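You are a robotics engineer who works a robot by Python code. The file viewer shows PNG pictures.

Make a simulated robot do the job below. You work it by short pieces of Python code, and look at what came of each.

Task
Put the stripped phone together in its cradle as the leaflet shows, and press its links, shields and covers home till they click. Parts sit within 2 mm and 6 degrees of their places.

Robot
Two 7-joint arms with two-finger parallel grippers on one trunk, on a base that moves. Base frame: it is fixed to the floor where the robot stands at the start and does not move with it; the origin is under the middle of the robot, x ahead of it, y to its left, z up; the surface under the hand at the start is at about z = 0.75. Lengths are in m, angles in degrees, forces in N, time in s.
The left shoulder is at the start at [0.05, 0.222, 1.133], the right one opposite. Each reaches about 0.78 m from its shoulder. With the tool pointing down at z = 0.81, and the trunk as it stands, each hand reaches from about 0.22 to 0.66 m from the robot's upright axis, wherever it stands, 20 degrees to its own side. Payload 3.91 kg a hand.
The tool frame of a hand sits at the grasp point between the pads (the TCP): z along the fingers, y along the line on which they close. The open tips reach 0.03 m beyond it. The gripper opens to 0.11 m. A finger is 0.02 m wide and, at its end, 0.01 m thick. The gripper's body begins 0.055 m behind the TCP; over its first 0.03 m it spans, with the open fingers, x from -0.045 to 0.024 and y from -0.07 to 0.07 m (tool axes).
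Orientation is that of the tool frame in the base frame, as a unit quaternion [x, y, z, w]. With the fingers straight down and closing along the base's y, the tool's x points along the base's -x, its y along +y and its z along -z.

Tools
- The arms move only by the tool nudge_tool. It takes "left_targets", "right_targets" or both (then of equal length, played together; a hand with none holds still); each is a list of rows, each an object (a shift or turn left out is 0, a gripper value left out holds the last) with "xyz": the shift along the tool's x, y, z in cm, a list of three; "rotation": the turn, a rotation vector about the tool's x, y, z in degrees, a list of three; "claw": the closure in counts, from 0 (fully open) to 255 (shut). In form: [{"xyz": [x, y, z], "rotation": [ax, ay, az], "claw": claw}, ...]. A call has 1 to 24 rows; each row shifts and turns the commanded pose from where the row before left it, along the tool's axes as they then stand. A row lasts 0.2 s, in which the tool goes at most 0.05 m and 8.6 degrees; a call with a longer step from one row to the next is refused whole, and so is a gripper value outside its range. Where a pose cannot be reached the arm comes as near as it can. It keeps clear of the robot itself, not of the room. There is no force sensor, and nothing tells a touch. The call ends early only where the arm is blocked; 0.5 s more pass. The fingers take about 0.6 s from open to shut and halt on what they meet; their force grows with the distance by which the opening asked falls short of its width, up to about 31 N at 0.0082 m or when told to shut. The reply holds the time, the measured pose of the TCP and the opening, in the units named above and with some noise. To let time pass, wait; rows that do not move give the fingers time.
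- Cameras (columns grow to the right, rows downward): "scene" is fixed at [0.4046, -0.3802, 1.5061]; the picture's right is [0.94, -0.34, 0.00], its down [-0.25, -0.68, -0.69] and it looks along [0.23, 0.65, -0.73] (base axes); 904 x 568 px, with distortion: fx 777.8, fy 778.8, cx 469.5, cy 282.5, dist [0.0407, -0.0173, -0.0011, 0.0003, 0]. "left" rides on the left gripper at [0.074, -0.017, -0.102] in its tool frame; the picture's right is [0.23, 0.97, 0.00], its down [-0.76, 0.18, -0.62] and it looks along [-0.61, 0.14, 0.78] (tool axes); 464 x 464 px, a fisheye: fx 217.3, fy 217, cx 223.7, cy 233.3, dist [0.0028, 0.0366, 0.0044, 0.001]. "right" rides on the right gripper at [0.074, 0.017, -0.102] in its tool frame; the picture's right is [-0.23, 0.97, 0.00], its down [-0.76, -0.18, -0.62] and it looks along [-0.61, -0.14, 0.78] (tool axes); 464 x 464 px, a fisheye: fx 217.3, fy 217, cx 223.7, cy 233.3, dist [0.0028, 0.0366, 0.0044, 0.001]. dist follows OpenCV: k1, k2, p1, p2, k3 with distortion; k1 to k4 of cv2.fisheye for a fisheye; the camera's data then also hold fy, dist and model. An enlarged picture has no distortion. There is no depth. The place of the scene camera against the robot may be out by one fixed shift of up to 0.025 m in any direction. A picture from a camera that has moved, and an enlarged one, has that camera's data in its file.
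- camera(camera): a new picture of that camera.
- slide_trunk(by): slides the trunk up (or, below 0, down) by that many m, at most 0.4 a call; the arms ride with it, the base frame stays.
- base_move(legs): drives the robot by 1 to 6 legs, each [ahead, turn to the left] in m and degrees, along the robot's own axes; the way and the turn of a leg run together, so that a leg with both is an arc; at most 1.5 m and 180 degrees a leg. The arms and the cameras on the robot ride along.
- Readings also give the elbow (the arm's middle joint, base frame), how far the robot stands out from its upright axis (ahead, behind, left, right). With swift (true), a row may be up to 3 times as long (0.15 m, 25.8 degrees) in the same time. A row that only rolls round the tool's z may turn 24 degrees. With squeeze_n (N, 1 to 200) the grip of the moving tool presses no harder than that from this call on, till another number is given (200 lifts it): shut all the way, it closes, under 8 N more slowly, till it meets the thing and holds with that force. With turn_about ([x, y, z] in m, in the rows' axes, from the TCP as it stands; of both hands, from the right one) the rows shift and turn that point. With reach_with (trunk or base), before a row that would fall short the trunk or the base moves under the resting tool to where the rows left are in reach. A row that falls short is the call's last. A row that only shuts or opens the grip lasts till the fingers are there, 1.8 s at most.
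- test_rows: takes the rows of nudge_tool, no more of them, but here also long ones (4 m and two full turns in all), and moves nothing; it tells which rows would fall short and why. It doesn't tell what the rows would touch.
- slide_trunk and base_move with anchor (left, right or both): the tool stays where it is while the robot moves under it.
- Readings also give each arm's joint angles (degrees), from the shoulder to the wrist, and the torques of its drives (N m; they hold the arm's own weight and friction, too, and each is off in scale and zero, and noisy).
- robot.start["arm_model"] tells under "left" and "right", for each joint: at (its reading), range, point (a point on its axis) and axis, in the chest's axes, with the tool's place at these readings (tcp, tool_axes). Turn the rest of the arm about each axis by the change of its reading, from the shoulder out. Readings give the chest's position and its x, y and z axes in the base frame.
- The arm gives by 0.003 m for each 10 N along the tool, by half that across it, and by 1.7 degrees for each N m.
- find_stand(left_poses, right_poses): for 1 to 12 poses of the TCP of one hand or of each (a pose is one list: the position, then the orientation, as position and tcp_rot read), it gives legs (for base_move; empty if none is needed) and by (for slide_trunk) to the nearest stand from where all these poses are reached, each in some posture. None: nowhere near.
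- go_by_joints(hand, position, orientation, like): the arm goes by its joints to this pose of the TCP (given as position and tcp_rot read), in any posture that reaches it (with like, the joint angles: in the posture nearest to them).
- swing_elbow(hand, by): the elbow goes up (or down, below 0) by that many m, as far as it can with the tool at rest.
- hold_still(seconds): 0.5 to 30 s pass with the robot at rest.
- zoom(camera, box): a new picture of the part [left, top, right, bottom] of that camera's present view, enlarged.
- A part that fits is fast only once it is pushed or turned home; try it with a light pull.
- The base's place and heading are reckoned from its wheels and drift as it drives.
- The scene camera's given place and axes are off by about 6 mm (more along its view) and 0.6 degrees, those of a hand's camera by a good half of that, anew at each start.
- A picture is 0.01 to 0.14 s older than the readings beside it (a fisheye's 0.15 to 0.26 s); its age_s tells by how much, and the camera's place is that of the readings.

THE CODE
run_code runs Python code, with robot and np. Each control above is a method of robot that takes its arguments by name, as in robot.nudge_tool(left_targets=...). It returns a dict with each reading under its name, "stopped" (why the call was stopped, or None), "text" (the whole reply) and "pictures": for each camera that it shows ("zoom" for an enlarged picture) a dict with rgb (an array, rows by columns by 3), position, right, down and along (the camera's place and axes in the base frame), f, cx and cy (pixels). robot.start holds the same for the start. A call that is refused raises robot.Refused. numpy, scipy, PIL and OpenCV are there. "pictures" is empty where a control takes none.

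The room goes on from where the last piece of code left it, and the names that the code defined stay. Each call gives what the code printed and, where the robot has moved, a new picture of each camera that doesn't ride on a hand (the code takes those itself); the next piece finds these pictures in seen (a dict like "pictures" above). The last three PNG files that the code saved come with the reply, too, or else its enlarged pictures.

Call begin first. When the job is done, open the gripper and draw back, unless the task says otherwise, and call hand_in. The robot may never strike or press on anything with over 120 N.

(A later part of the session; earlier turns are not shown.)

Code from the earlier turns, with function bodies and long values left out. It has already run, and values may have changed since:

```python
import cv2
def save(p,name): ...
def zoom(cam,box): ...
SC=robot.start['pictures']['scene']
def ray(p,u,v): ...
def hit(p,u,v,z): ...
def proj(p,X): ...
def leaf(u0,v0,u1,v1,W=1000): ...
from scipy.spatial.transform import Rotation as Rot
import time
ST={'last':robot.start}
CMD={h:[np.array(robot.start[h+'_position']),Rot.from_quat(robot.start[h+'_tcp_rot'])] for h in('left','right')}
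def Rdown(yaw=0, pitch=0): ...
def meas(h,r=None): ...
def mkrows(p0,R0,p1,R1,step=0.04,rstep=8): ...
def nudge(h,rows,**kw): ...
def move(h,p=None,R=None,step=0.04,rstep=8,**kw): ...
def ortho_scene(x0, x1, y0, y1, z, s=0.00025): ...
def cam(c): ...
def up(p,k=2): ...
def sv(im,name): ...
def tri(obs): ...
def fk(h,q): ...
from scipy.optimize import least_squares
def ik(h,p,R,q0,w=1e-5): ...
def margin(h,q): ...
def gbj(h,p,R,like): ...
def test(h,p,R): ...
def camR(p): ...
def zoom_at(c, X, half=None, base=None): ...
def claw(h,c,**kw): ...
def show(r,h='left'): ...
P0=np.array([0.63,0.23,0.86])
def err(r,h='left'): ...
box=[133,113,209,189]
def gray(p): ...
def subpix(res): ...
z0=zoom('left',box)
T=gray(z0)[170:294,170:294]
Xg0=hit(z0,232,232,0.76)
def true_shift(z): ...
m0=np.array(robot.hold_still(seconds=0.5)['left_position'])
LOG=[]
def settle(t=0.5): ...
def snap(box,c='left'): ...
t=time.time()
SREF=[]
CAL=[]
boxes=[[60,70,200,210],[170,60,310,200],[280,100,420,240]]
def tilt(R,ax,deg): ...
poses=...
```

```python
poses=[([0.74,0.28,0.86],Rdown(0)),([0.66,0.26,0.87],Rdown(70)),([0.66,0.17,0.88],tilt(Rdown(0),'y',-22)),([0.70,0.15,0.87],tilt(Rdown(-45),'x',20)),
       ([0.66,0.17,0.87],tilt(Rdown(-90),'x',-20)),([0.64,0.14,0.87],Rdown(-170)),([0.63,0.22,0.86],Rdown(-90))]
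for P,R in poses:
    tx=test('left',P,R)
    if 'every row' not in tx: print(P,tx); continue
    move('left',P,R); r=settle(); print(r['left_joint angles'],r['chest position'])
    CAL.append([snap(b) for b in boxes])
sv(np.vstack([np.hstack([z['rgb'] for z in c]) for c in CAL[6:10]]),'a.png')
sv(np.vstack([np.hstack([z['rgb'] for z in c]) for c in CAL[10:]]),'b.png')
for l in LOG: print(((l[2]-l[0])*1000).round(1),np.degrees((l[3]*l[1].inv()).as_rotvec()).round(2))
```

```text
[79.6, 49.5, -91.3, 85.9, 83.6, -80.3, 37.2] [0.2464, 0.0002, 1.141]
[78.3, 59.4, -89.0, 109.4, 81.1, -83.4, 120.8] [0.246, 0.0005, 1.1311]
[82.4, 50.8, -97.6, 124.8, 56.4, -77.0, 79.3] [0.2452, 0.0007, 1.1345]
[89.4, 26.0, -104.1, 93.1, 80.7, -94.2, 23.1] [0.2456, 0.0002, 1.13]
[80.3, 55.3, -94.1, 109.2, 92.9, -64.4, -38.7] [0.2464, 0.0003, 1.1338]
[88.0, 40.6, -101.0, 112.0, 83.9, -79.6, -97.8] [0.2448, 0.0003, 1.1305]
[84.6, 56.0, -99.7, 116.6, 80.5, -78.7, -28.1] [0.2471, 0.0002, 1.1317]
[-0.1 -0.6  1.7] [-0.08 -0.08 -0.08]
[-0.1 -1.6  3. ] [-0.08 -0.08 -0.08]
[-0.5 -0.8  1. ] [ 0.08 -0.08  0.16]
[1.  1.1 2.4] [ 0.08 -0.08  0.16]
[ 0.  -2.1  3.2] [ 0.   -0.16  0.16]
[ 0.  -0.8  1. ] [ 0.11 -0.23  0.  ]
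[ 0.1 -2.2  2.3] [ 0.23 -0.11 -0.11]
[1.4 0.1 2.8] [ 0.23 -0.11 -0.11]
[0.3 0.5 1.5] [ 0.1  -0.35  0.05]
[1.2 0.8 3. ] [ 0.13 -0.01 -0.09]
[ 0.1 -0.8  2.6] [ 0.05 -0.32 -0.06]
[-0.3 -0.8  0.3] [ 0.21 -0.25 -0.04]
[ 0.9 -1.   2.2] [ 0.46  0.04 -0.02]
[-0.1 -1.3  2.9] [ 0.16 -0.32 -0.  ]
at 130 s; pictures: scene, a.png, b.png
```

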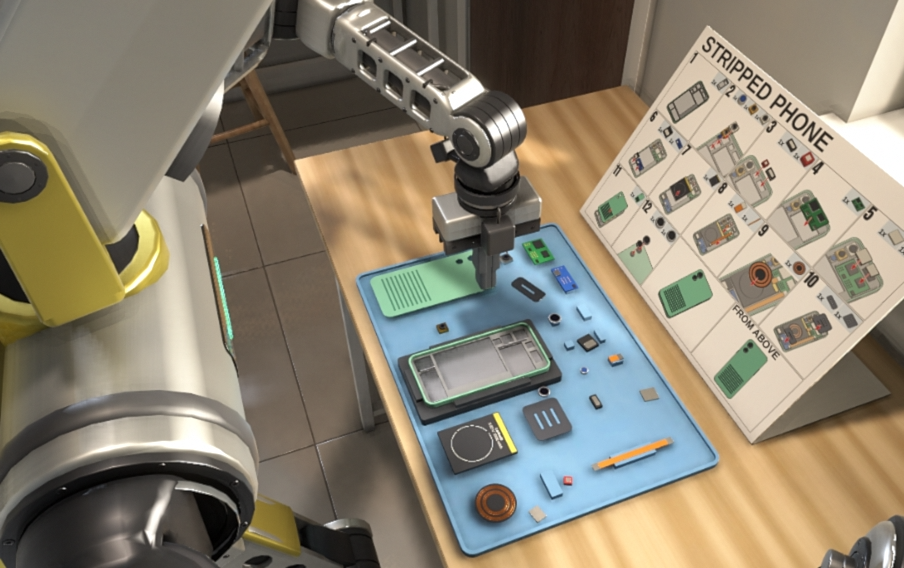

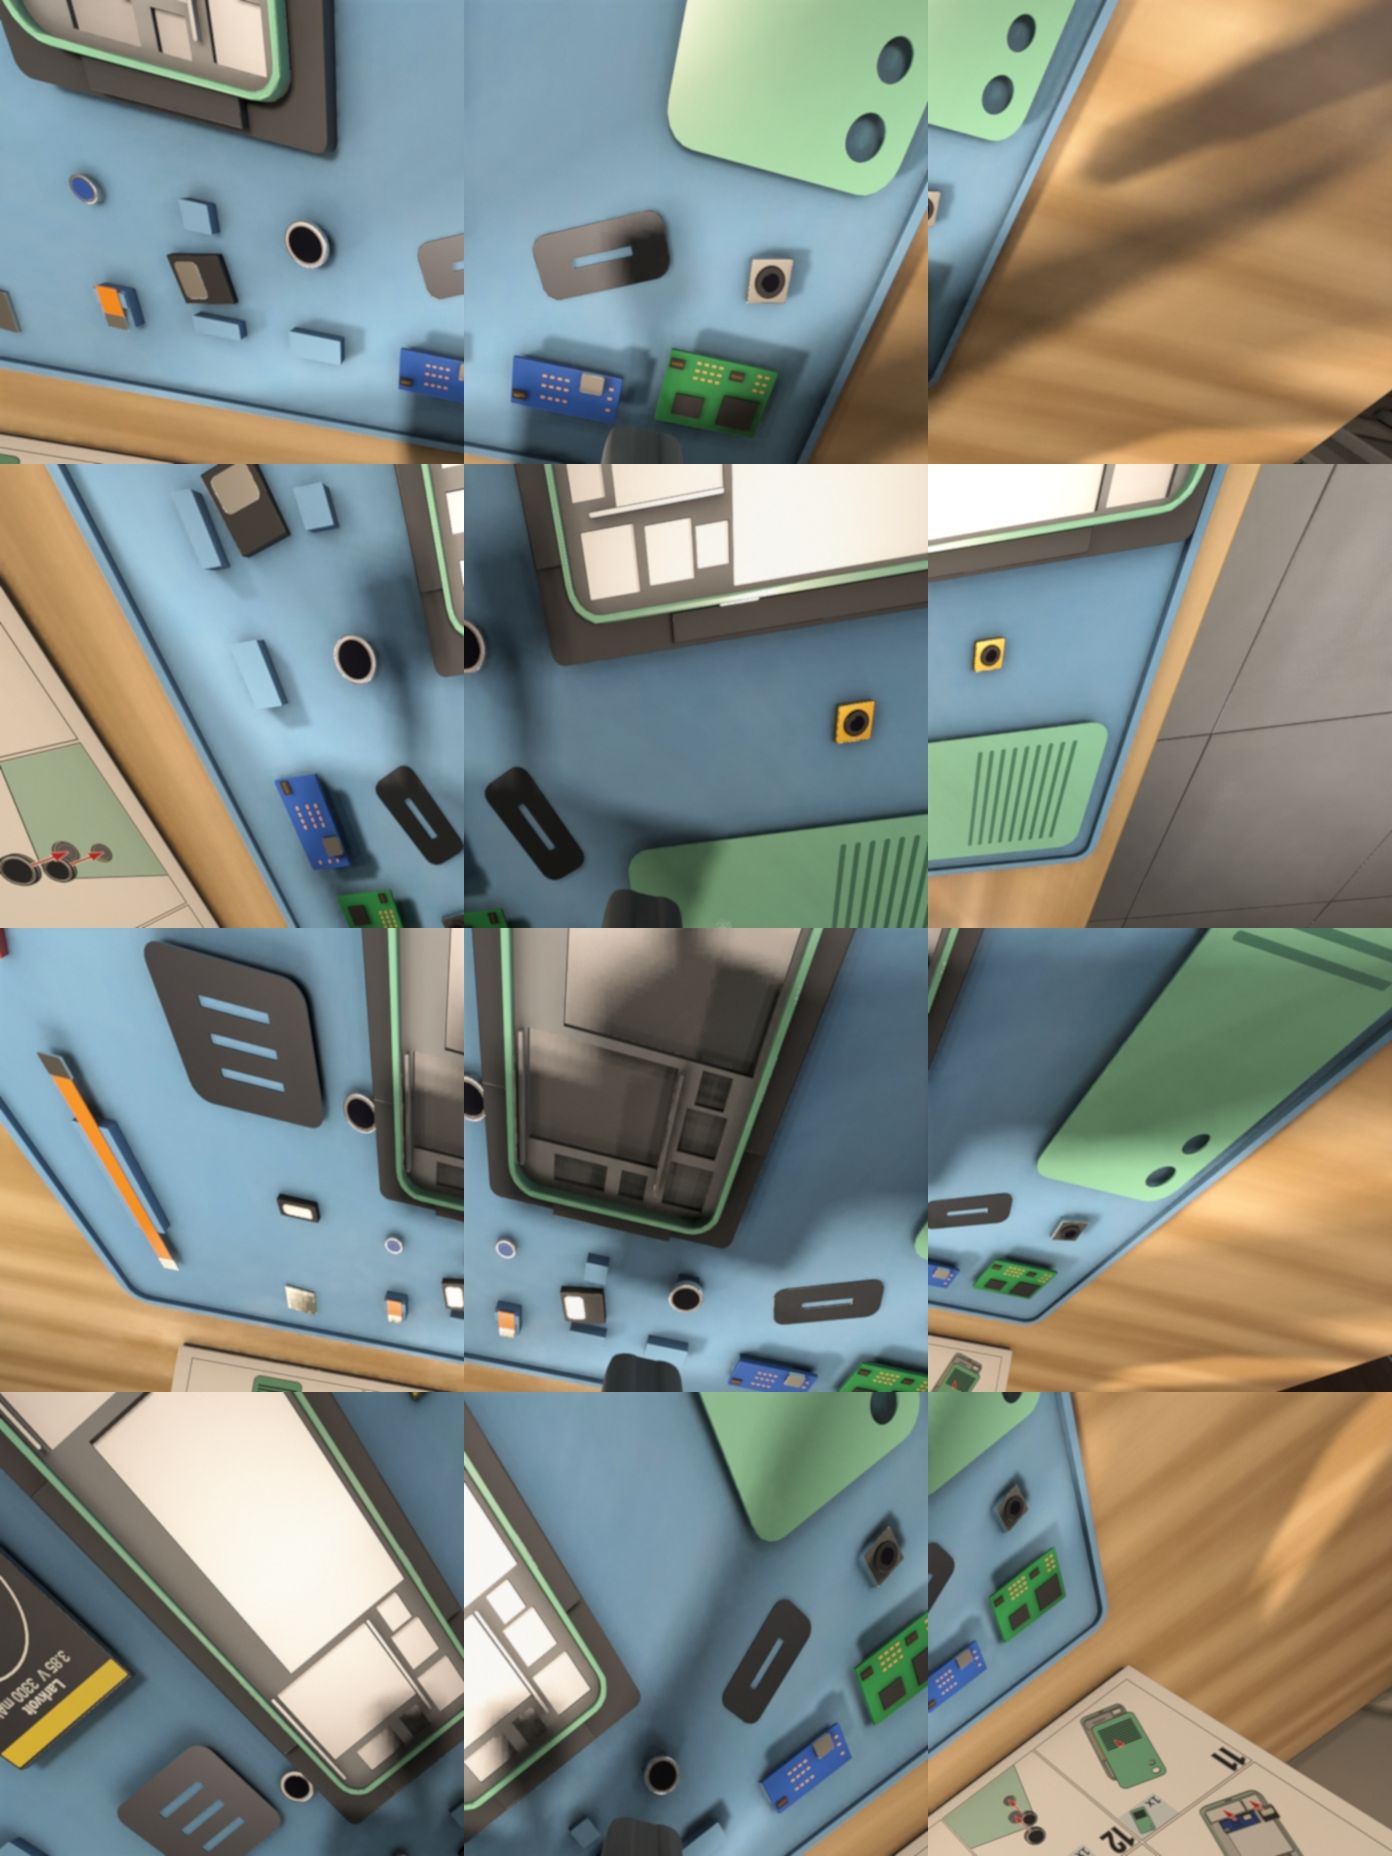

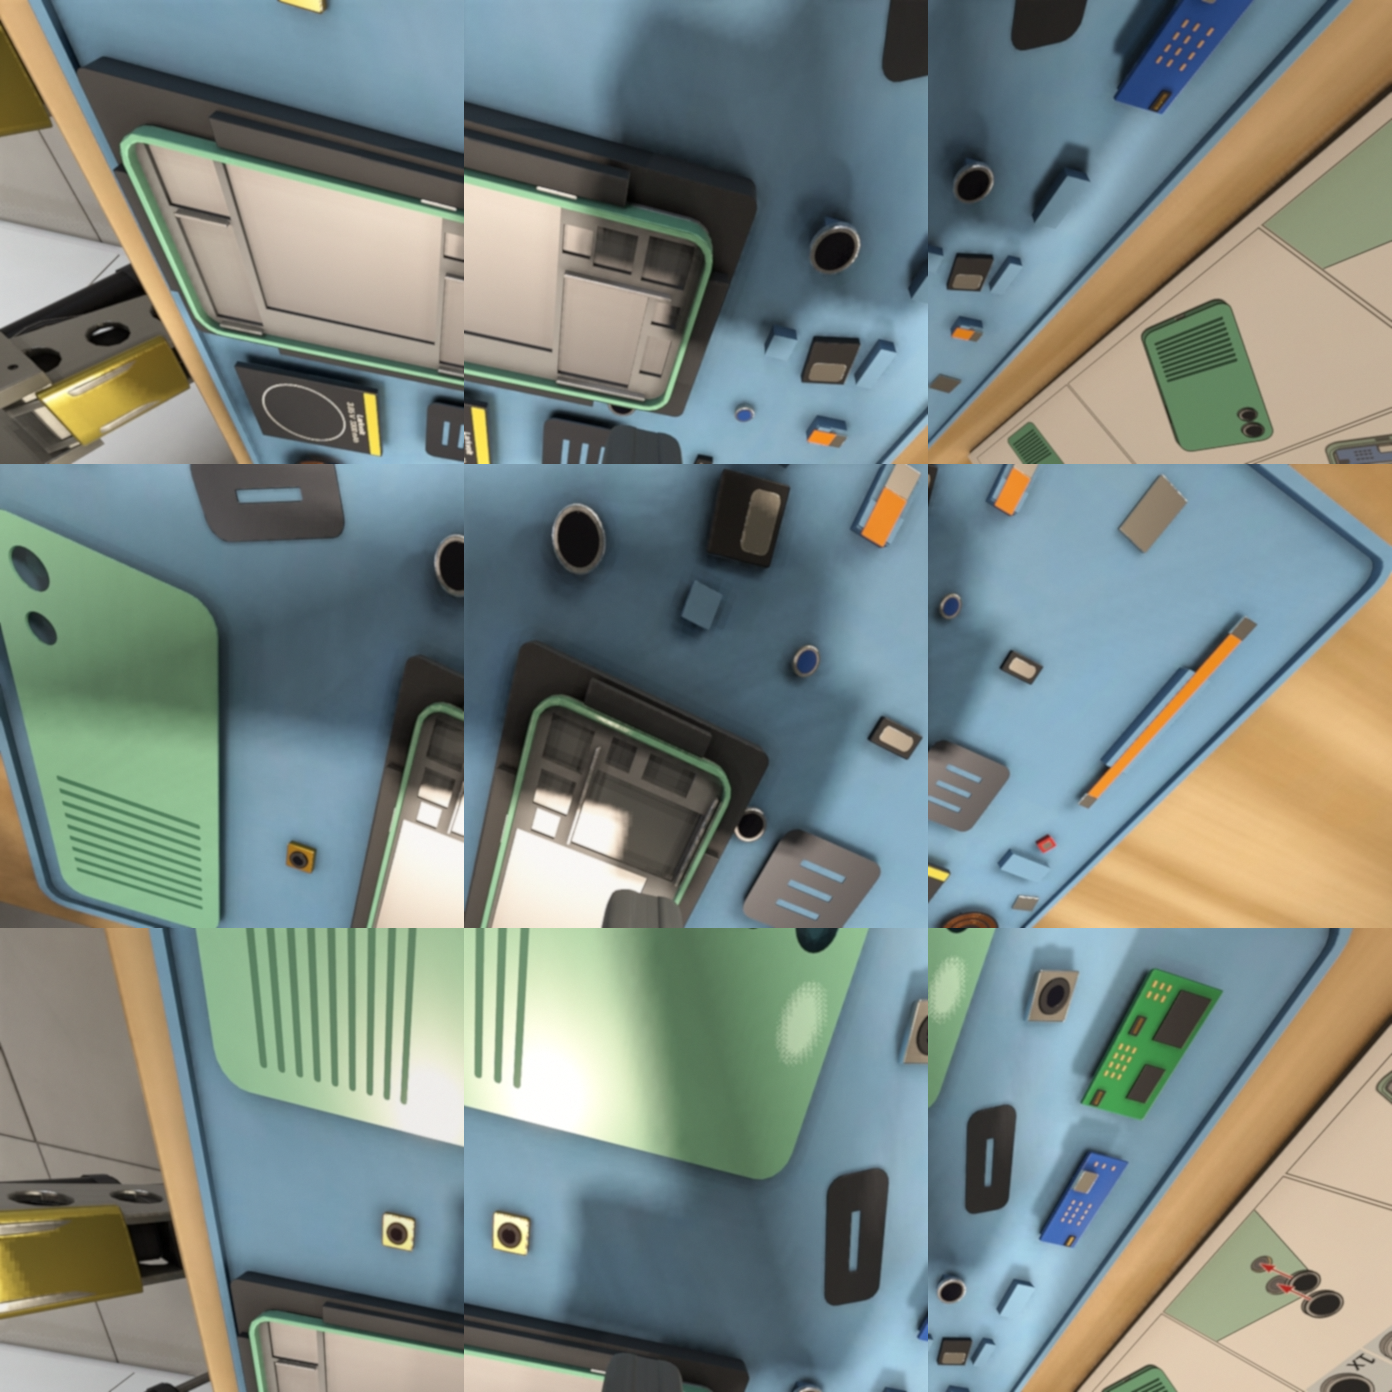

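```python
# align my command frame with the mean of the readings
dR=Rot.from_rotvec(np.mean([(l[3]*l[1].inv()).as_rotvec() for l in LOG],0))
pm=np.mean([l[0] for l in LOG],0); dp=np.mean([l[2]-l[0] for l in LOG],0)
Gf=lambda P,R:(pm+dp+dR.apply(P-pm),dR*R)
CMD['left']=list(Gf(*CMD['left']))
for c in CAL:
    for z in c: z['cmd']=Gf(*z['cmd'])
LOG=[]
M={'t':np.mean([c[0]['cmd'][1].inv().apply(c[0]['position']-c[0]['cmd'][0]) for c in CAL],0),
   'R':Rot.concatenate([c[0]['cmd'][1].inv()*camR(c[0]) for c in CAL]).mean(),
   'sC':np.array(SC['position']).copy(),'sR':camR(SC)}
M0=dict(M); print(M['t'],M['R'].as_matrix())
def withpose(z,C,R):
    m=R.as_matrix(); o=dict(z); o.update(position=C,right=m[:,0],down=m[:,1],along=m[:,2]); return o
def cal(z,pose=None):
    if z['cam']=='scene': return withpose(z,M['sC'],M['sR'])
    P,R=pose or z.get('pose') or z['cmd']
    return withpose(z,P+R.apply(M['t']),R*M['R'])
def grid(c,hx,hy,s,ang=0):
    nx=int(round(hx/s));ny=int(round(hy/s))
    a=np.arange(nx,-nx-1,-1)*s; b=np.arange(ny,-ny-1,-1)*s
    B,A=np.meshgrid(b,a); ca,sa=np.cos(np.radians(ang)),np.sin(np.radians(ang))
    return np.stack([c[0]+ca*A-sa*B,c[1]+sa*A+ca*B,np.full_like(A,c[2])],-1)
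def sample(p,X):
    q=proj(p,X).astype(np.float32); h,w=p['rgb'].shape[:2]
    m=(q[...,0]>=0)&(q[...,0]<=w-1)&(q[...,1]>=0)&(q[...,1]<=h-1)
    return cv2.remap(p['rgb'],q[...,0],q[...,1],cv2.INTER_CUBIC),m
FE={'gp':(289,341,5,7),'gp2':(201,343,4.5,3.5),'bp':(523,255,6.5,7),'lc':(515,469,8,12),'R1':(747,417,7,7),'spk':(960,323,8.5,6.5),'blu':(1097,418,4,4),
'ear':(1274,446,3.6,7.5),'R2':(1146,650,6.2,6.2),'uc':(1288,699,14,14),'red':(1601,738,3.8,3.8),'bat':(1291,943,5.5,19),'coil':(1595,1068,13,13),
'g1':(192,985,7,7),'g2':(410,979,7,7),'g3':(196,1175,7,7),'g4':(415,1170,7,7),'gold':(603,975,3.6,3.6),'sil':(251,489,4,4),'l1':(1577,246,4,5),'l2':(1586,586,4,5),'sl':(1080,234,4,4.5)}
FX={};FS={}
for k,(c,r_,hx,hy) in FE.items():
    X=np.array([0.83-r_*0.00025,0.38-c*0.00025,0.755]); FX[k]=X
    best=max(SREF,key=lambda z:min(*proj(z,X),*(np.array([904,571])-proj(z,X))))
    FS[k]=(best,proj(best,X))
def match(k,z,srch,s=0.00015):
    zs,uv=FS[k]; ps=cal(zs); hx,hy=FE[k][2]/1000,FE[k][3]/1000
    Xs=hit(ps,*uv,FX[k][2]); T,m=sample(ps,grid(Xs,hx,hy,s))
    p=cal(z); _,mm=sample(p,grid(FX[k],hx,hy,0.001))
    if not mm.all(): return None
    I,m=sample(p,grid(FX[k],hx+srch,hy+srch,s))
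    T=cv2.GaussianBlur(T,(0,0),1.2)
    res=cv2.matchTemplate(I.astype(np.float32),T.astype(np.float32),cv2.TM_CCOEFF_NORMED)
    x,y,sc=subpix(res)
    X=FX[k]+[-(y-(res.shape[0]-1)/2)*s,-(x-(res.shape[1]-1)/2)*s,0]
    return proj(p,X),sc,X-FX[k]
OBS=[]
for i,c in enumerate(CAL):
    for z in c:
        for k in FE:
            o=match(k,z,0.016,0.0003)
            if o and o[1]>0.8: OBS.append((i,z,k,o[0],o[1])); print(i,k,round(o[1],2),(o[2][:2]*1000).round(1),end=' | ')
    print()
```

```text
[ 0.0745 -0.0166 -0.1018] [[ 0.2275 -0.7612 -0.6072]
 [ 0.9738  0.178   0.1417]
 [ 0.0002 -0.6236  0.7818]]
0 bp 0.92 [-8.4  0.3] | 0 R1 0.94 [-11.1  -2.6] | 
1 bat 0.92 [-14.4  -3.3] | 1 R2 0.88 [-9.   5.3] | 1 sl 0.9 [-6.8 -0.4] | 1 R1 0.95 [-7.5  1.7] | 1 sl 0.92 [-6.8 -0.4] | 
2 uc 0.95 [-9.9  3.3] | 2 bat 0.87 [-12.4   1.1] | 2 ear 0.94 [-8.7  4. ] | 2 uc 0.94 [-9.8  3.3] | 
3 bat 0.86 [-16.2   0.9] | 3 coil 0.84 [-13.9   2.8] | 3 ear 0.97 [-9.9  4.4] | 3 sl 0.92 [-9.6  2.6] | 
4 blu 0.83 [-10.1   1.8] | 4 ear 0.97 [-11.   1.] | 4 R2 0.87 [-10.9   2.6] | 4 uc 0.86 [-12.6  -1. ] | 4 sl 0.9 [-9.6 -2.1] | 4 lc 0.96 [-8.1  6.3] | 4 R1 0.96 [-9.8  0.4] | 4 spk 0.87 [-9.6  2.1] | 4 blu 0.81 [-10.2   1.9] | 4 R2 0.85 [-10.9   2.7] | 4 gp 0.81 [-7.4  6.2] | 4 gp2 0.83 [-7.2  7.4] | 4 lc 0.96 [-8.1  6.4] | 4 sil 0.94 [-8.4  7.2] | 
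5 R2 0.94 [-11.1   4.8] | 5 uc 0.8 [-12.3   2.9] | 5 bat 0.84 [-15.1   1.5] | 5 lc 0.93 [-9.1  6.5] | 5 R1 0.94 [-9.   6.2] | 5 spk 0.93 [-10.    4.6] | 5 gold 0.91 [-11.8   8.7] | 5 sil 0.89 [-8.  10.5] | 
6 R1 0.94 [-12.3  -6.1] | 6 blu 0.88 [-12.    0.2] | 6 gp 0.96 [-10.2  -0.9] | 6 gp2 0.89 [-10.   -0.1] | 6 sil 0.97 [-10.5   1.9] | 
7 bp 0.84 [-8.3 -2.4] | 7 lc 0.96 [-8.1  3.9] | 7 R1 0.95 [-10.3  -4.4] | 7 spk 0.85 [-10.2  -0.8] | 7 lc 0.96 [-7.8  3.4] | 7 g2 0.99 [-12.    2.1] | 7 g1 0.99 [-11.4   4.2] | 7 g2 0.99 [-12.    2.1] | 7 g3 0.98 [-13.    4.9] | 7 g4 0.99 [-13.6   2.8] | 
8 spk 0.85 [-9.4  1.9] | 8 ear 0.97 [-10.6   1.6] | 8 R2 0.91 [-10.7   3. ] | 8 uc 0.98 [-10.5  -0.9] | 8 gp 0.82 [-4.5  5. ] | 8 lc 0.97 [-10.    5.7] | 8 R1 0.96 [-6.5 -0.5] | 8 spk 0.93 [-9.3  2.1] | 8 sil 0.95 [-7.1  5.9] | 
9 R2 0.87 [-10.3   4.1] | 9 bat 0.81 [-15.2  -4.1] | 9 gp 0.88 [-7.1  6.4] | 9 bp 0.87 [-7.1  3.6] | 9 lc 0.98 [-7.9  8. ] | 9 R1 0.95 [-9.4  0.8] | 9 sil 0.98 [-7.9  7.7] | 9 gp 0.83 [-7.1  6.4] | 9 gp2 0.86 [-6.8  7.5] | 9 sil 0.97 [-7.9  7.7] | 
10 bat 0.88 [-15.3 -10.9] | 10 R1 0.92 [-8.4 -4.6] | 10 blu 0.88 [-8.8  1.5] | 10 bp 0.88 [-5.8 -1. ] | 10 R1 0.94 [-8.4 -4.6] | 
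11 g1 0.98 [-8.5  5. ] | 11 g2 0.99 [-9.3  4.1] | 11 g3 0.99 [-9.  5.] | 11 g4 0.99 [-9.8  4.3] | 11 gold 0.83 [-9.   3.9] | 11 R2 0.84 [-7.1  3.1] | 11 uc 0.9 [-10.4  -1.5] | 11 ear 0.97 [-7.8  0.8] | 
12 g2 0.98 [-10.2   3.4] | 12 g4 0.98 [-11.4   3.8] | 12 lc 0.97 [-6.9  9.5] | 12 g2 0.98 [-10.2   3.4] | 12 gp 0.89 [-4.6  1.6] | 12 gp2 0.91 [-4.4  2.6] | 12 bp 0.85 [-4.6 -1.2] | 12 lc 0.96 [-6.8  9.4] | 12 R1 0.97 [-7.  -4.5] | 12 sil 0.96 [-6.2  4.9] |
at 130 s; pictures: none, as the robot has not moved
```

```python
keys=list(FE)
def ba(OBS,sp=0.0004,sr=0.12,sig=0.5):
    n=len(CAL); nk=len(keys)
    def unpack(x):
        m={'t':M0['t']+x[0:3]*1e-3,'R':M0['R']*Rot.from_rotvec(np.radians(x[3:6])),'sC':M0['sC']+x[6:9]*1e-3,'sR':M0['sR']*Rot.from_rotvec(np.radians(x[9:12]))}
        d=x[12:12+6*n].reshape(n,6); X=x[12+6*n:].reshape(nk,3)*1e-3
        po=[(CAL[i][0]['cmd'][0]+d[i,:3]*1e-3,Rot.from_rotvec(np.radians(d[i,3:]))*CAL[i][0]['cmd'][1]) for i in range(n)]
        return m,d,X,po
    ii=np.array([o[0] for o in OBS]);kk=np.array([keys.index(o[2]) for o in OBS])
    nrm=np.array([[(o[3][0]-o[1]['cx'])/o[1]['f'],(o[3][1]-o[1]['cy'])/o[1]['f']] for o in OBS]); ff=np.array([o[1]['f'] for o in OBS])
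    sn=np.array([[(FS[k][1][0]-FS[k][0]['cx'])/FS[k][0]['f'],(FS[k][1][1]-FS[k][0]['cy'])/FS[k][0]['f']] for k in keys])
    X0=np.array([FX[k] for k in keys])
    def parts(x):
        m,d,X,po=unpack(x)
        Cs=np.array([P+R.apply(m['t']) for P,R in po]);Rs=np.array([(R*m['R']).as_matrix() for P,R in po])
        q=np.einsum('nji,nj->ni',Rs[ii],X[kk]-Cs[ii]); r1=(q[:,:2]/q[:,2:]-nrm)*ff[:,None]
        q=m['sR'].inv().apply(X-m['sC']); r2=(q[:,:2]/q[:,2:]-sn)*4690
        return r1,r2,d,X
    def f(x):
        r1,r2,d,X=parts(x)
        r=r1/sig; a=np.linalg.norm(r,axis=1,keepdims=True); r=r*np.sqrt(np.log1p(a**2/2)*2)/np.maximum(a,1e-9)
        return np.r_[r.ravel(),r2.ravel()/0.5,(d[:,:3]*1e-3/sp).ravel(),(d[:,3:]/sr).ravel(),x[:3]/4,x[3:6]/0.4,x[6:9]/20,x[9:12]/0.6,((X-X0)/0.03).ravel()]
    x0=BAX.get('x',np.r_[np.zeros(12+6*n),X0.ravel()*1e3])
    s=least_squares(f,x0,max_nfev=60); BAX['x']=s.x
    m,d,X,po=unpack(s.x); M.update(m)
    for k,Xk in zip(keys,X): FX[k]=Xk
    for c,p in zip(CAL,po):
        for z in c: z['pose']=p
    r1,r2,d,X=parts(s.x)
    cov=np.linalg.inv(s.jac.T@s.jac)
    print('n',len(OBS),'median px',np.median(np.linalg.norm(r1,axis=1)),'scene',np.abs(r2).mean(),'par',s.x[:12].round(2),'sd',np.sqrt(np.diag(cov))[:12].round(2))
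    return r1,r2,d
BAX={}
ba(OBS,sig=5); ba(OBS,sig=1)
for it in range(2):
    OBS=[]
    for i,c in enumerate(CAL):
        for z in c:
            for k in FE:
                o=match(k,z,0.003)
                if o and o[1]>0.72: OBS.append((i,z,k,o[0],o[1]))
    r1,r2,d=ba(OBS,sig=0.4)
print(d.round(2))
for j,k in enumerate(keys):
    e=[np.linalg.norm(r) for r,o in zip(r1,OBS) if o[2]==k]
    print(k,(FX[k]*1000).round(2),len(e),np.round(np.median(e),2) if e else None,r2[j].round(2))
```

```text
n 94 median px 0.9957013341986694 scene 0.004673813463856978 par [ -1.93   0.97  -0.26  -0.02  -0.2   -0.21 -12.05   0.89   1.74   0.21   0.16   0.36] sd [1.18 1.02 1.55 0.3  0.21 0.2  5.37 3.85 5.83 0.33 0.29 0.28]
n 94 median px 0.33150685714429284 scene 0.03742717877939751 par [ -1.82   1.34  -0.45  -0.05  -0.26  -0.27 -11.69   0.8   -1.05   0.33   0.15   0.39] sd [0.52 0.4  0.89 0.13 0.1  0.09 2.16 1.64 2.43 0.13 0.12 0.11]
n 114 median px 0.13957218356575926 scene 0.09253303648759494 par [ -1.57   1.54  -0.21  -0.11  -0.32  -0.29 -11.72   1.12  -1.49   0.34   0.16   0.42] sd [0.29 0.24 0.81 0.08 0.07 0.07 1.39 1.19 1.74 0.08 0.08 0.08]
n 115 median px 0.1359948044330745 scene 0.09380623157221599 par [ -1.55   1.55  -0.2   -0.11  -0.32  -0.29 -11.89   1.17  -1.56   0.34   0.17   0.42] sd [0.29 0.24 0.81 0.07 0.07 0.07 1.38 1.19 1.72 0.08 0.08 0.08]
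[[-0.18 -0.6   0.14 -0.09  0.05  0.  ]
 [-0.29 -0.42 -0.38 -0.1   0.07  0.03]
 [ 0.5   0.46  0.07  0.09 -0.1   0.06]
 [-0.14  0.12  0.48  0.06  0.09  0.08]
 [-0.54  0.19 -0.46  0.01  0.06 -0.02]
 [ 0.12 -0.83  0.63  0.06  0.05  0.  ]
 [ 0.38  0.55  0.37  0.08 -0.06 -0.03]
 [ 0.18  0.17  0.02 -0.01 -0.09  0.12]
 [ 0.    0.06  0.05  0.02  0.04 -0.04]
 [-0.36  0.29 -0.08  0.03  0.05 -0.08]
 [ 0.19  0.22 -0.52  0.03 -0.06 -0.01]
 [ 0.   -0.01  0.04  0.08  0.04 -0.06]
 [ 0.14 -0.2  -0.35 -0.07 -0.03 -0.03]]
gp [734.7  306.02 763.48] 6 0.06 [ 0.04 -0.08]
gp2 [734.39 327.94 763.52] 4 0.04 [-0.03 -0.05]
bp [755.45 247.45 763.5 ] 10 0.13 [ 0.25 -0.08]
lc [706.36 257.98 753.97] 9 0.07 [-0.05 -0.09]
R1 [714.14 191.12 764.59] 13 0.2 [-0.3   0.04]
spk [739.86 142.39 758.29] 6 0.28 [ 0.05 -0.05]
blu [715.81 108.23 758.38] 5 0.47 [ 0.11 -0.21]
ear [708.26  63.87 758.52] 7 0.13 [-0.14 -0.04]
R2 [658.15  96.91 757.52] 7 0.24 [ 0.14 -0.02]
uc [644.38  59.36 761.04] 4 0.19 [0.02 0.  ]
red [634.79 -17.26 758.42] 3 0.06 [-0.14 -0.04]
bat [582.69  56.44 765.46] 5 0.14 [0.3  0.03]
coil [551.97 -16.63 761.46] 3 0.07 [-0.14  0.01]
g1 [575.66 333.35 761.51] 2 0.13 [0.04 0.07]
g2 [576.67 278.77 761.58] 5 0.02 [ 0.04 -0.09]
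g3 [528.37 332.67 761.56] 2 0.2 [0.03 0.11]
g4 [529.12 277.92 761.59] 3 0.13 [-0.22 -0.15]
gold [577.54 231.46 760.35] 4 0.18 [0.11 0.13]
sil [699.32 318.69 760.33] 7 0.2 [-0.14  0.15]
l1 [759.96  -9.61 753.11] 0 None [0. 0.]
l2 [674.37 -11.64 753.95] 0 None [0. 0.]
sl [759.63 109.34 762.43] 10 0.15 [0.03 0.35]
at 130 s; pictures: none, as the robot has not moved
```

```python
import pickle
def ortho(ps,c,hx,hy,s=0.0001,ang=0,tick=5,origin=None,lines=False):
    if isinstance(ps,dict): ps=[ps]
    X=grid(c,hx,hy,s,ang); out=np.zeros(X.shape,np.uint8)
    for p in ps:
        im,m=sample(cal(p),X); out[m]=im[m]
    if tick:
        H,W=out.shape[:2]; o=origin if origin is not None else (c[0],c[1])
        for v in np.arange(np.ceil((o[0]-hx)*1000),(o[0]+hx)*1000):
            y=int(round((H-1)/2-(v/1000-o[0])/s)); big=v%tick==0
            cv2.line(out,(0,y),(14 if big else 6,y),(255,0,0),1)
            if big: cv2.putText(out,'%d'%v,(16,y+4),0,0.4,(255,0,0),1,cv2.LINE_AA)
        for v in np.arange(np.ceil((o[1]-hy)*1000),(o[1]+hy)*1000):
            x=int(round((W-1)/2-(v/1000-o[1])/s)); big=v%tick==0
            cv2.line(out,(x,0),(x,14 if big else 6),(255,0,0),1)
            if big: cv2.putText(out,'%d'%v,(x-10,26),0,0.4,(255,0,0),1,cv2.LINE_AA)
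    return out
PS=[snap([470,310,570,380],'scene'),snap([400,340,500,410],'scene')]
c=[0.650,0.158,0.772]
ims=[ortho(PS,c,0.034,0.043,0.00013)]+[ortho(CAL[i],c,0.034,0.043,0.00013) for i in (1,4,8,10,11)]
sv(np.vstack([np.hstack(ims[:3]),np.hstack(ims[3:])]),'a.png')
```

```text
at 130 s; pictures: a.png
```

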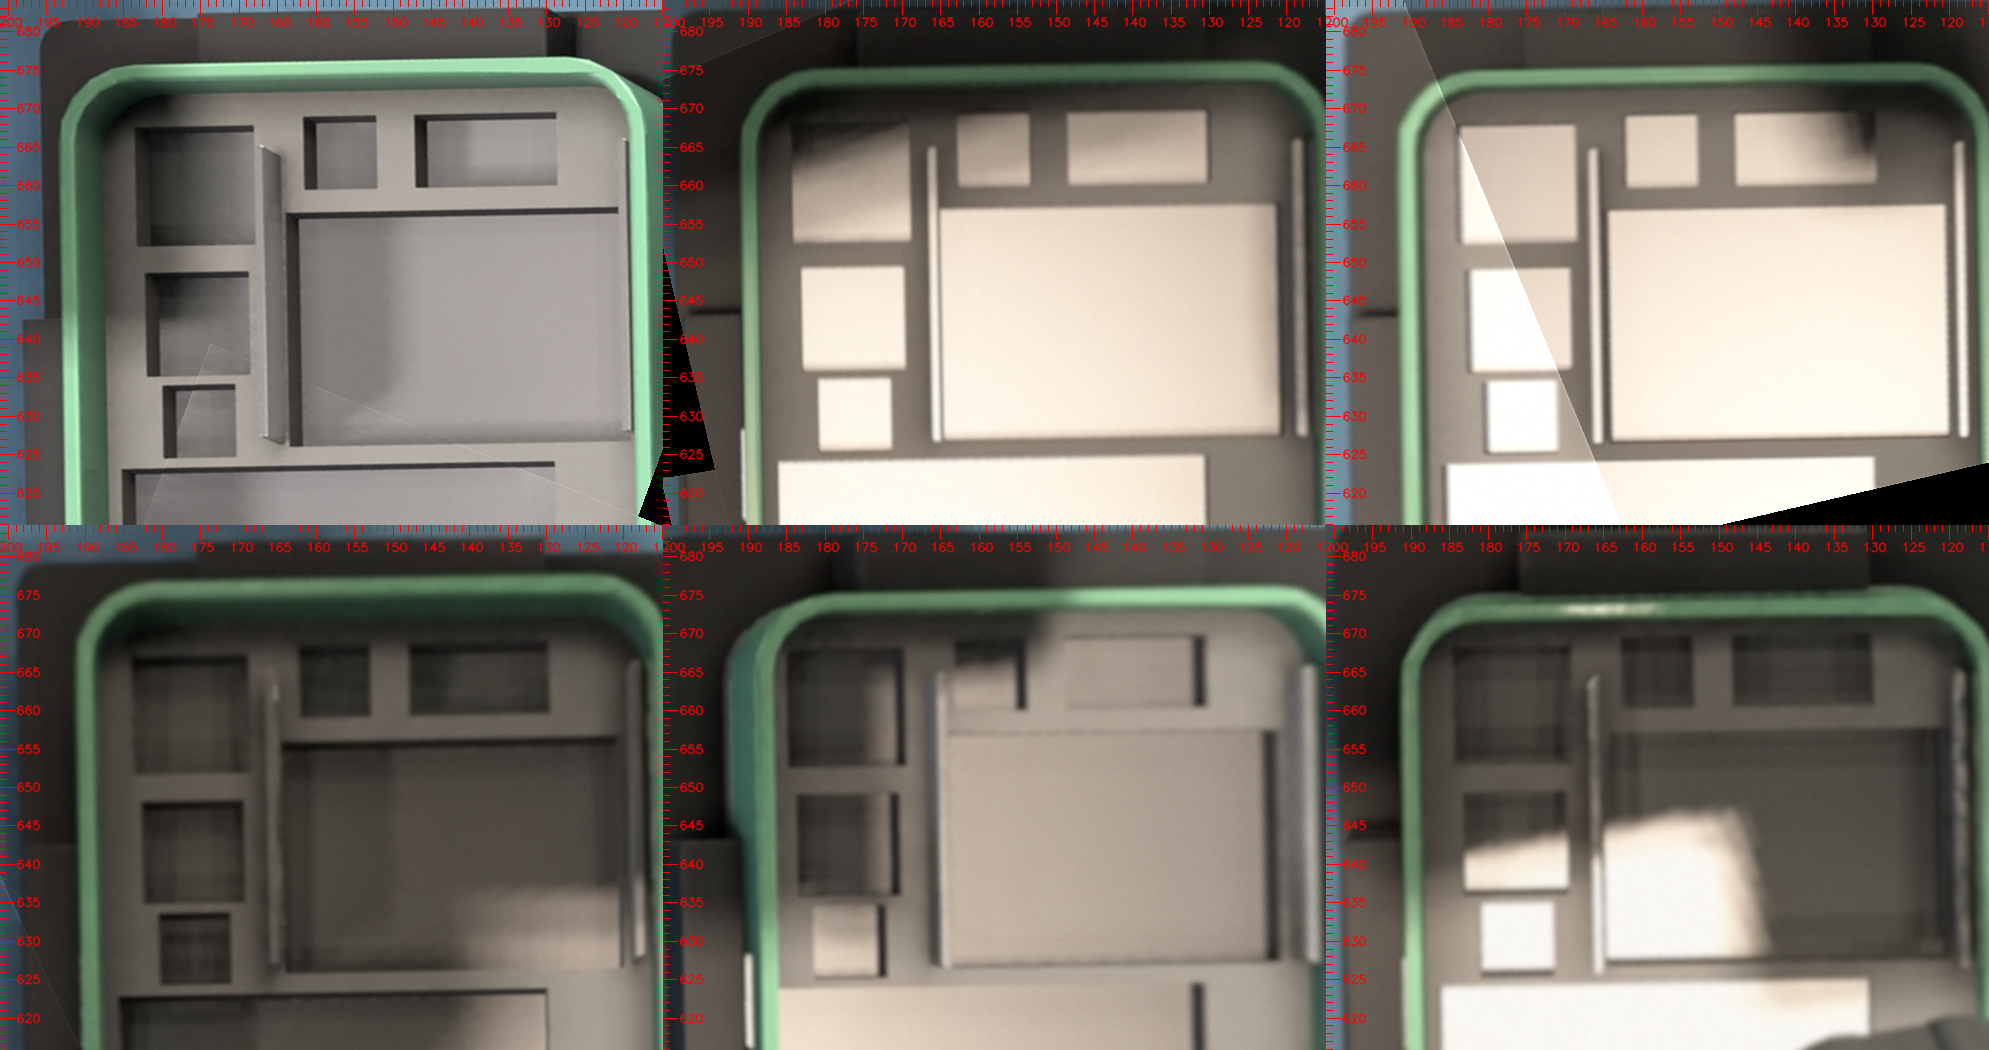

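```python
from scipy.ndimage import gaussian_filter1d, map_coordinates
def rect_pts(cx,cy,z,lx,ly,ang,r=0,sides='NSEW',n=7,mar=0.15,slope=(0,0)):
    # mm, degrees. N=+x side, W=+y side. returns points, outward normals, tangents (m)
    ca,sa=np.cos(np.radians(ang)),np.sin(np.radians(ang)); U=np.array([ca,sa,slope[0]]);V=np.array([-sa,ca,slope[1]]); c=np.array([cx,cy,z])
    P=[];N=[];T=[]
    t=np.linspace(-1+2*mar,1-2*mar,n)
    for s in sides:
        nn,tt,a,b={'N':(U,V,lx,ly),'S':(-U,V,lx,ly),'W':(V,U,ly,lx),'E':(-V,U,ly,lx)}[s]
        for ti in t: P.append(c+nn*a/2+tt*ti*(b/2-r));N.append(nn);T.append(tt)
    return np.array(P)/1000,np.array(N),np.array(T)
def circ_pts(cx,cy,z,d,a0=0,a1=360,n=36):
    a=np.radians(np.linspace(a0,a1,n,endpoint=False)); N=np.stack([np.cos(a),np.sin(a),0*a],1)
    return (np.array([cx,cy,z])+N*d/2)/1000,N,np.stack([-np.sin(a),np.cos(a),0*a],1)
def find_edges(p,P,N,T,srch,tl=0.5,thr=6,fn=None):
    s=0.04; k=np.arange(-srch-0.4,srch+0.4001,s); tt=np.linspace(-tl,tl,5)
    X=P[:,None,None]+N[:,None,None]*k[None,:,None,None]*1e-3+T[:,None,None]*tt[None,None,:,None]*1e-3
    q=proj(p,X); h,w=p['rgb'].shape[:2]
    ok=((q[...,0]>1)&(q[...,0]<w-2)&(q[...,1]>1)&(q[...,1]<h-2)).all((1,2))
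    im=p['rgb'].astype(np.float32)
    if fn: im=fn(im)[...,None]
    v=np.stack([map_coordinates(im[...,c],[q[...,1],q[...,0]],order=1) for c in range(im.shape[2])],-1).mean(2)
    g=gaussian_filter1d(v,0.09/s,axis=1,order=1)/s
    g=np.maximum(g[...,0],0) if fn else np.linalg.norm(g,axis=2)
    out=[]
    for i in range(len(P)):
        if not ok[i]: continue
        gi=g[i]; pk=[j for j in range(1,len(k)-1) if gi[j]>=gi[j-1] and gi[j]>gi[j+1] and abs(k[j])<=srch and gi[j]>thr]
        if not pk: continue
        j=max(pk,key=lambda j:gi[j]*np.exp(-0.5*(k[j]/(0.7*srch))**2))
        a,b,c=gi[j-1:j+2]; d=k[j]+s*0.5*(a-c)/(a-2*b+c)
        out.append((i,P[i]+N[i]*d*1e-3,gi[j]))
    return out
def fit(model,par,free,pics,srchs=(0.7,0.4,0.3),prior=None,verbose=True,**kw):
    par=dict(par); pics=[cal(p) for p in pics]
    for srch in srchs:
        P,N,T=model(**par); E=[]
        for p in pics:
            for i,X,g in find_edges(p,P,N,T,srch,**kw):
                n=np.cross(X-p['position'],T[i]); n/=np.linalg.norm(n); E.append((i,X,n))
        if len(E)<4: print('no edges'); return par
        I=np.array([e[0] for e in E]);Xe=np.array([e[1] for e in E]);Ne=np.array([e[2] for e in E])
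        x0=np.array([par[k] for k in free],float)
        def f(x):
            P,_,_=model(**{**par,**dict(zip(free,x))})
            return np.r_[((P[I]-Xe)*Ne).sum(1)*1000,(x-x0)*0.02]
        s=least_squares(f,x0,loss='cauchy',f_scale=0.08)
        par.update(zip(free,s.x))
    if verbose: print({k:round(float(par[k]),2) for k in free},'n',len(E),'med',round(float(np.median(np.abs(s.fun[:len(E)]))),3))
    return par
HP=[z for i in (1,4,8,9,10,11) for z in CAL[i][:2]]
PK={}
for k,(cx,cy,lx,ly) in {'sil':(659.9,176.4,15.4,15.4),'gold':(642.2,176.1,13.4,13.4),'blu':(629.6,175.7,9.4,9.4),'red':(664.4,157.7,9.4,9.4),'ear':(664.7,139,9.4,18.4),'main':(641.8,142.5,30.4,43.4)}.items():
    print(k,end=' ')
    PK[k]=fit(rect_pts,dict(cx=cx,cy=cy,z=771.1,lx=lx,ly=ly,ang=1.0),['cx','cy','z','lx','ly','ang'],PS*3+HP)
ims=[ortho(PS+SREF[2:3],[0.597,0.155,0.7711],0.085,0.045,0.00013)]+[ortho(CAL[i],[0.597,0.155,0.7711],0.085,0.045,0.00013) for i in (1,10)]
sv(np.hstack(ims),'a.png')
```

```text
sil {'cx': 660.38, 'cy': 176.64, 'z': 770.77, 'lx': 15.5, 'ly': 15.52, 'ang': 0.94} n 269 med 0.045
gold {'cx': 642.43, 'cy': 176.35, 'z': 770.71, 'lx': 13.49, 'ly': 13.55, 'ang': 0.97} n 273 med 0.037
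blu {'cx': 629.79, 'cy': 176.14, 'z': 770.69, 'lx': 9.59, 'ly': 9.53, 'ang': 1.05} n 319 med 0.033
red {'cx': 664.7, 'cy': 157.71, 'z': 770.79, 'lx': 9.5, 'ly': 9.5, 'ang': 0.94} n 256 med 0.056
ear {'cx': 664.97, 'cy': 138.79, 'z': 770.74, 'lx': 9.37, 'ly': 18.46, 'ang': 1.06} n 285 med 0.064
main {'cx': 641.89, 'cy': 142.62, 'z': 771.13, 'lx': 30.53, 'ly': 43.46, 'ang': 1.03} n 234 med 0.028
at 130 s; pictures: none, as the robot has not moved
```

```python
ims=[ortho(PS+SREF[2:3],[0.597,0.155,0.7707],0.085,0.045,0.00013)]+[ortho(CAL[i],[0.597,0.155,0.7707],0.085,0.045,0.00013) for i in (1,10)]
sv(np.hstack(ims),'f.png')
```

```text
at 130 s; pictures: none, as the robot has not moved
```

View /workdir/runs/start0/f.png

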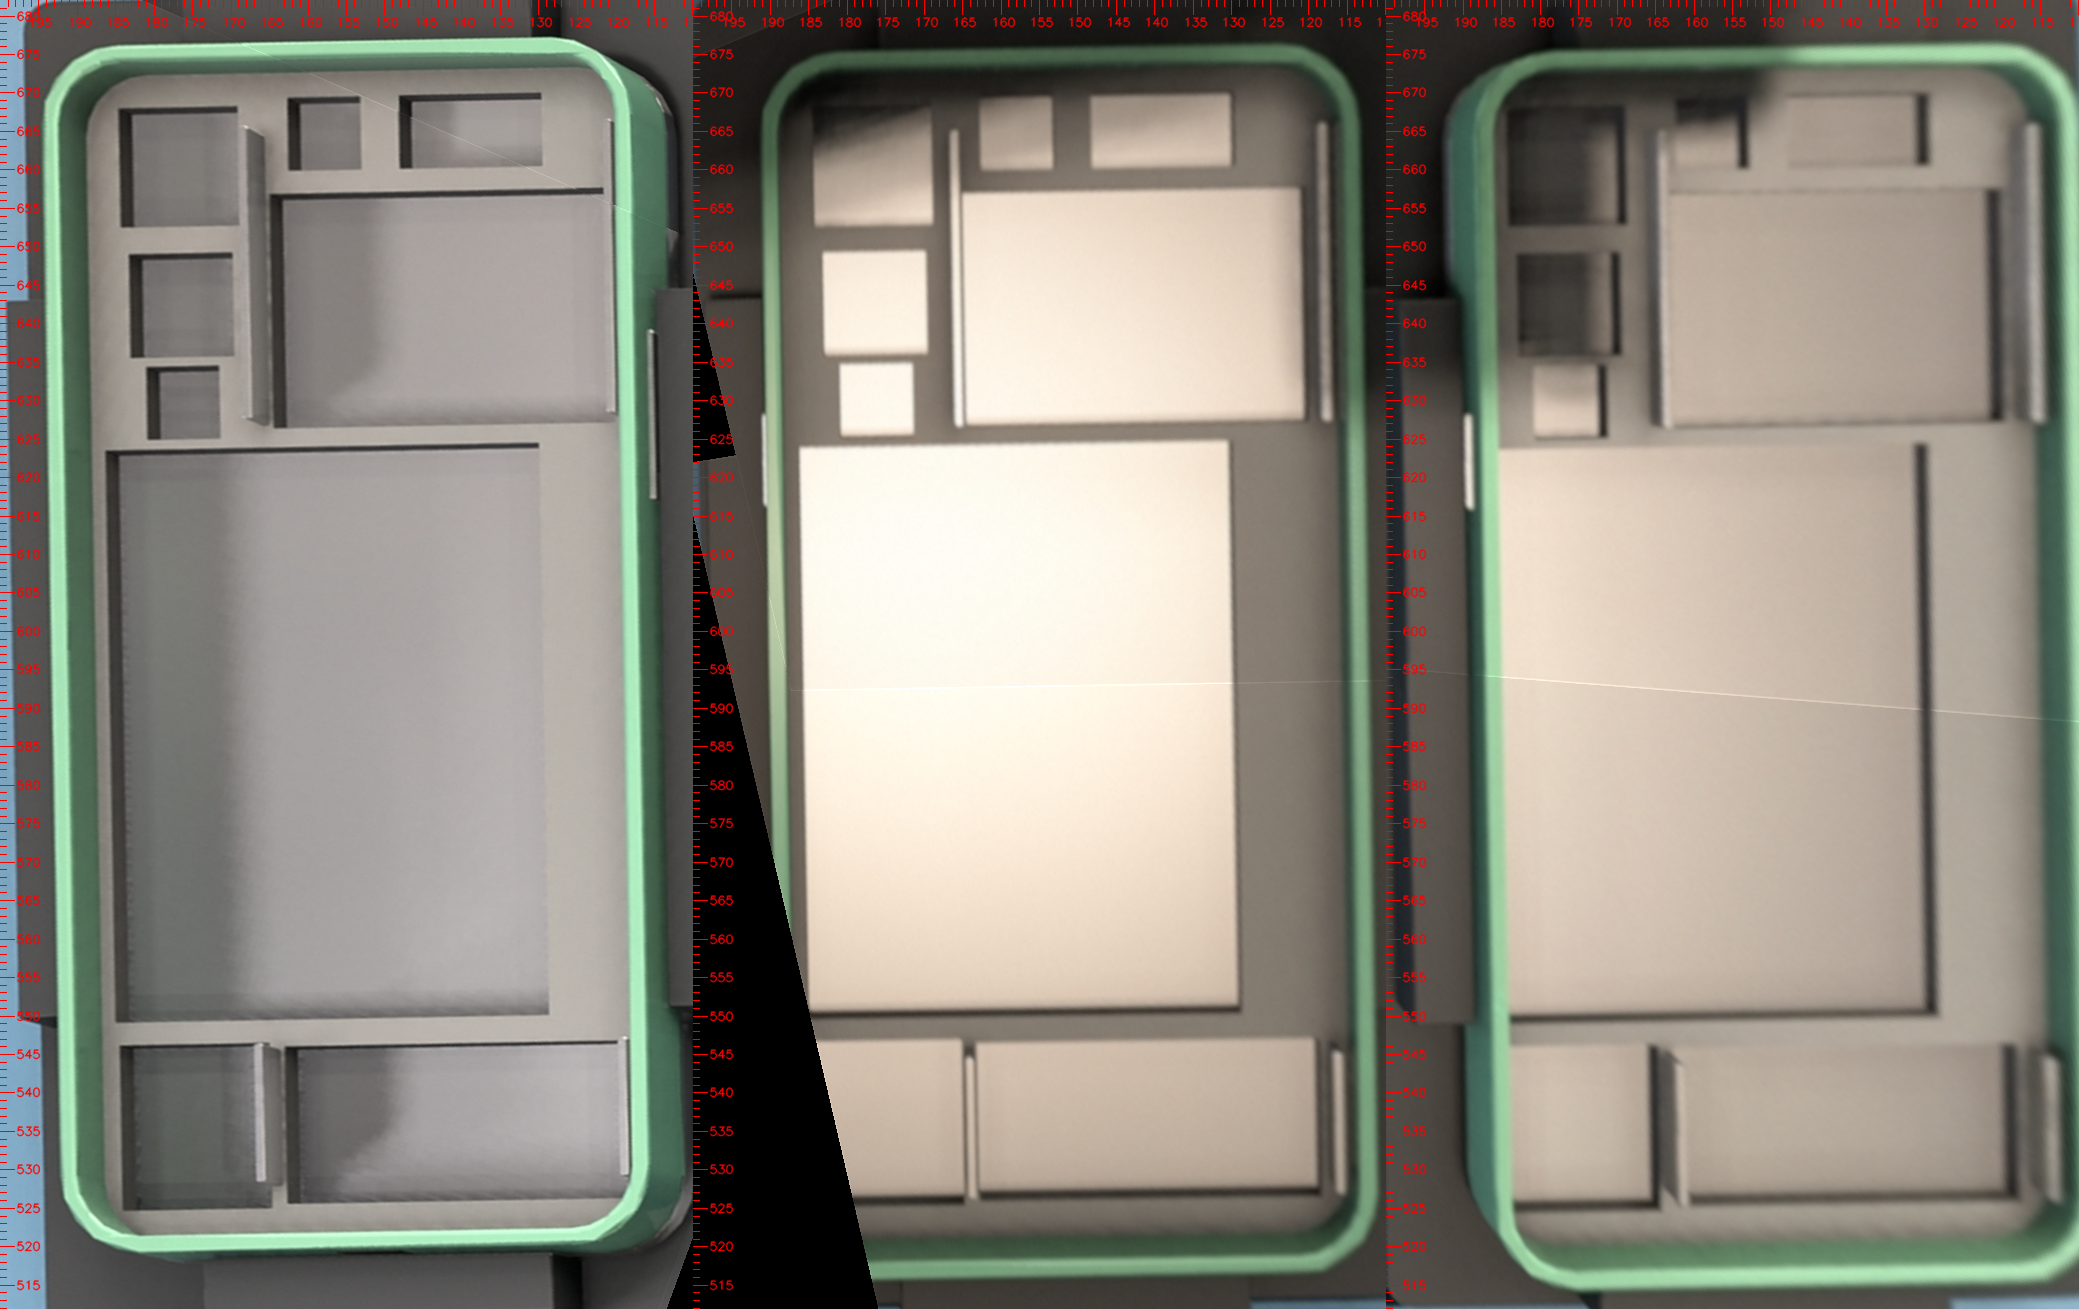

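```python
HP2=[z for i in (0,1,5,7,9,10) for z in CAL[i]]
SP=PS+SREF[2:3]
for k,(cx,cy,lx,ly) in {'bat':(587,157.6,74.5,56.5),'spk':(535.6,174.8,21.5,19.5),'sub':(536.2,140.7,21.5,44.5),'main':(641.9,142.6,30.5,43.5)}.items():
    print(k,end=' ')
    PK[k]=fit(rect_pts,dict(cx=cx,cy=cy,z=770.7,lx=lx,ly=ly,ang=1.0),['cx','cy','lx','ly','ang'],SP*3+HP2)
RIM=fit(rect_pts,dict(cx=597.2,cy=151.7,z=775.5,lx=156,ly=76,ang=1.0,r=10,n=15,mar=0.02),['cx','cy','z','lx','ly','ang'],SP*3+HP2,srchs=(0.9,0.5,0.3))
RIMI=fit(rect_pts,dict(RIM,lx=RIM['lx']-4,ly=RIM['ly']-4),['cx','cy','z','lx','ly','ang'],SP*3+HP2,srchs=(0.6,0.4,0.3))
for nm,(cx,cy,lx) in {'r1':(646,166,38),'r2':(647,118.6,38),'r3':(537,164,18),'r4':(538,116.6,18)}.items():
    print(nm,end=' ');fit(rect_pts,dict(cx=cx,cy=cy,z=774.0,lx=lx,ly=1.2,ang=1.0,sides='WE'),['cy','z','ly'],SP*3+HP2,srchs=(0.5,0.3,0.3))
```

```text
bat {'cx': 586.84, 'cy': 157.42, 'lx': 74.45, 'ly': 56.48, 'ang': 0.99} n 320 med 0.03
spk {'cx': 535.59, 'cy': 174.97, 'lx': 21.5, 'ly': 18.61, 'ang': 1.09} n 207 med 0.024
sub {'cx': 536.21, 'cy': 140.6, 'lx': 20.51, 'ly': 44.48, 'ang': 1.04} n 206 med 0.02
main {'cx': 642.03, 'cy': 142.43, 'lx': 30.51, 'ly': 44.46, 'ang': 1.04} n 307 med 0.045
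{'cx': 597.16, 'cy': 151.66, 'z': 775.43, 'lx': 155.79, 'ly': 75.88, 'ang': 1.0} n 576 med 0.065
{'cx': 597.07, 'cy': 151.51, 'z': 775.59, 'lx': 152.02, 'ly': 71.9, 'ang': 1.02} n 592 med 0.047
r1 {'cy': 165.86, 'z': 773.79, 'ly': 1.09} n 180 med 0.071
r2 {'cy': 118.74, 'z': 773.83, 'ly': 1.07} n 130 med 0.053
r3 {'cy': 163.76, 'z': 774.05, 'ly': 1.16} n 112 med 0.037
r4 {'cy': 116.8, 'z': 773.88, 'ly': 1.05} n 114 med 0.044
at 130 s; pictures: none, as the robot has not moved
```

```python
def spic(X,half=45):
    u,v=proj(withpose(SC,M['sC'],M['sR']),np.array(X)); hh=half*568/904
    u=np.clip(u,half,904-half);v=np.clip(v,hh,568-hh)
    return snap([int(u-half),int(v-hh),int(u+half),int(v+hh)],'scene')
def crop(z,X,w=160,h=None,k=3):
    h=h or w
    u,v=proj(cal(z),np.array(X)); 
    A=np.array([[k,0,k*(w/2-u)],[0,k,k*(h/2-v)]])
    return cv2.warpAffine(z['rgb'],A,(int(w*k),int(h*k)),flags=cv2.INTER_CUBIC)
def sbest(X): return max(SREF,key=lambda z:min(*proj(cal(z),X),*(np.array([904,571])-proj(cal(z),X))))
FX['sh1']=np.array([0.7735,0.052,0.755]);FX['sh2']=np.array([0.589,-0.041,0.755])
L=['sil','gold','blu','red','ear','spk','R1','R2','sl','sh1','sh2','l2']
ims=[crop(sbest(FX[k]),FX[k]) for k in L]
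sv(np.vstack([np.hstack(ims[i:i+4]) for i in (0,4,8)]),'a.png')
ims=[crop(sbest(FX[k]),FX[k],320,320,2) for k in ['gp','bp','lc','uc','coil','l1']]
sv(np.vstack([np.hstack(ims[i:i+3]) for i in (0,3)]),'b.png')
```

```text
at 130 s; pictures: a.png, b.png
```

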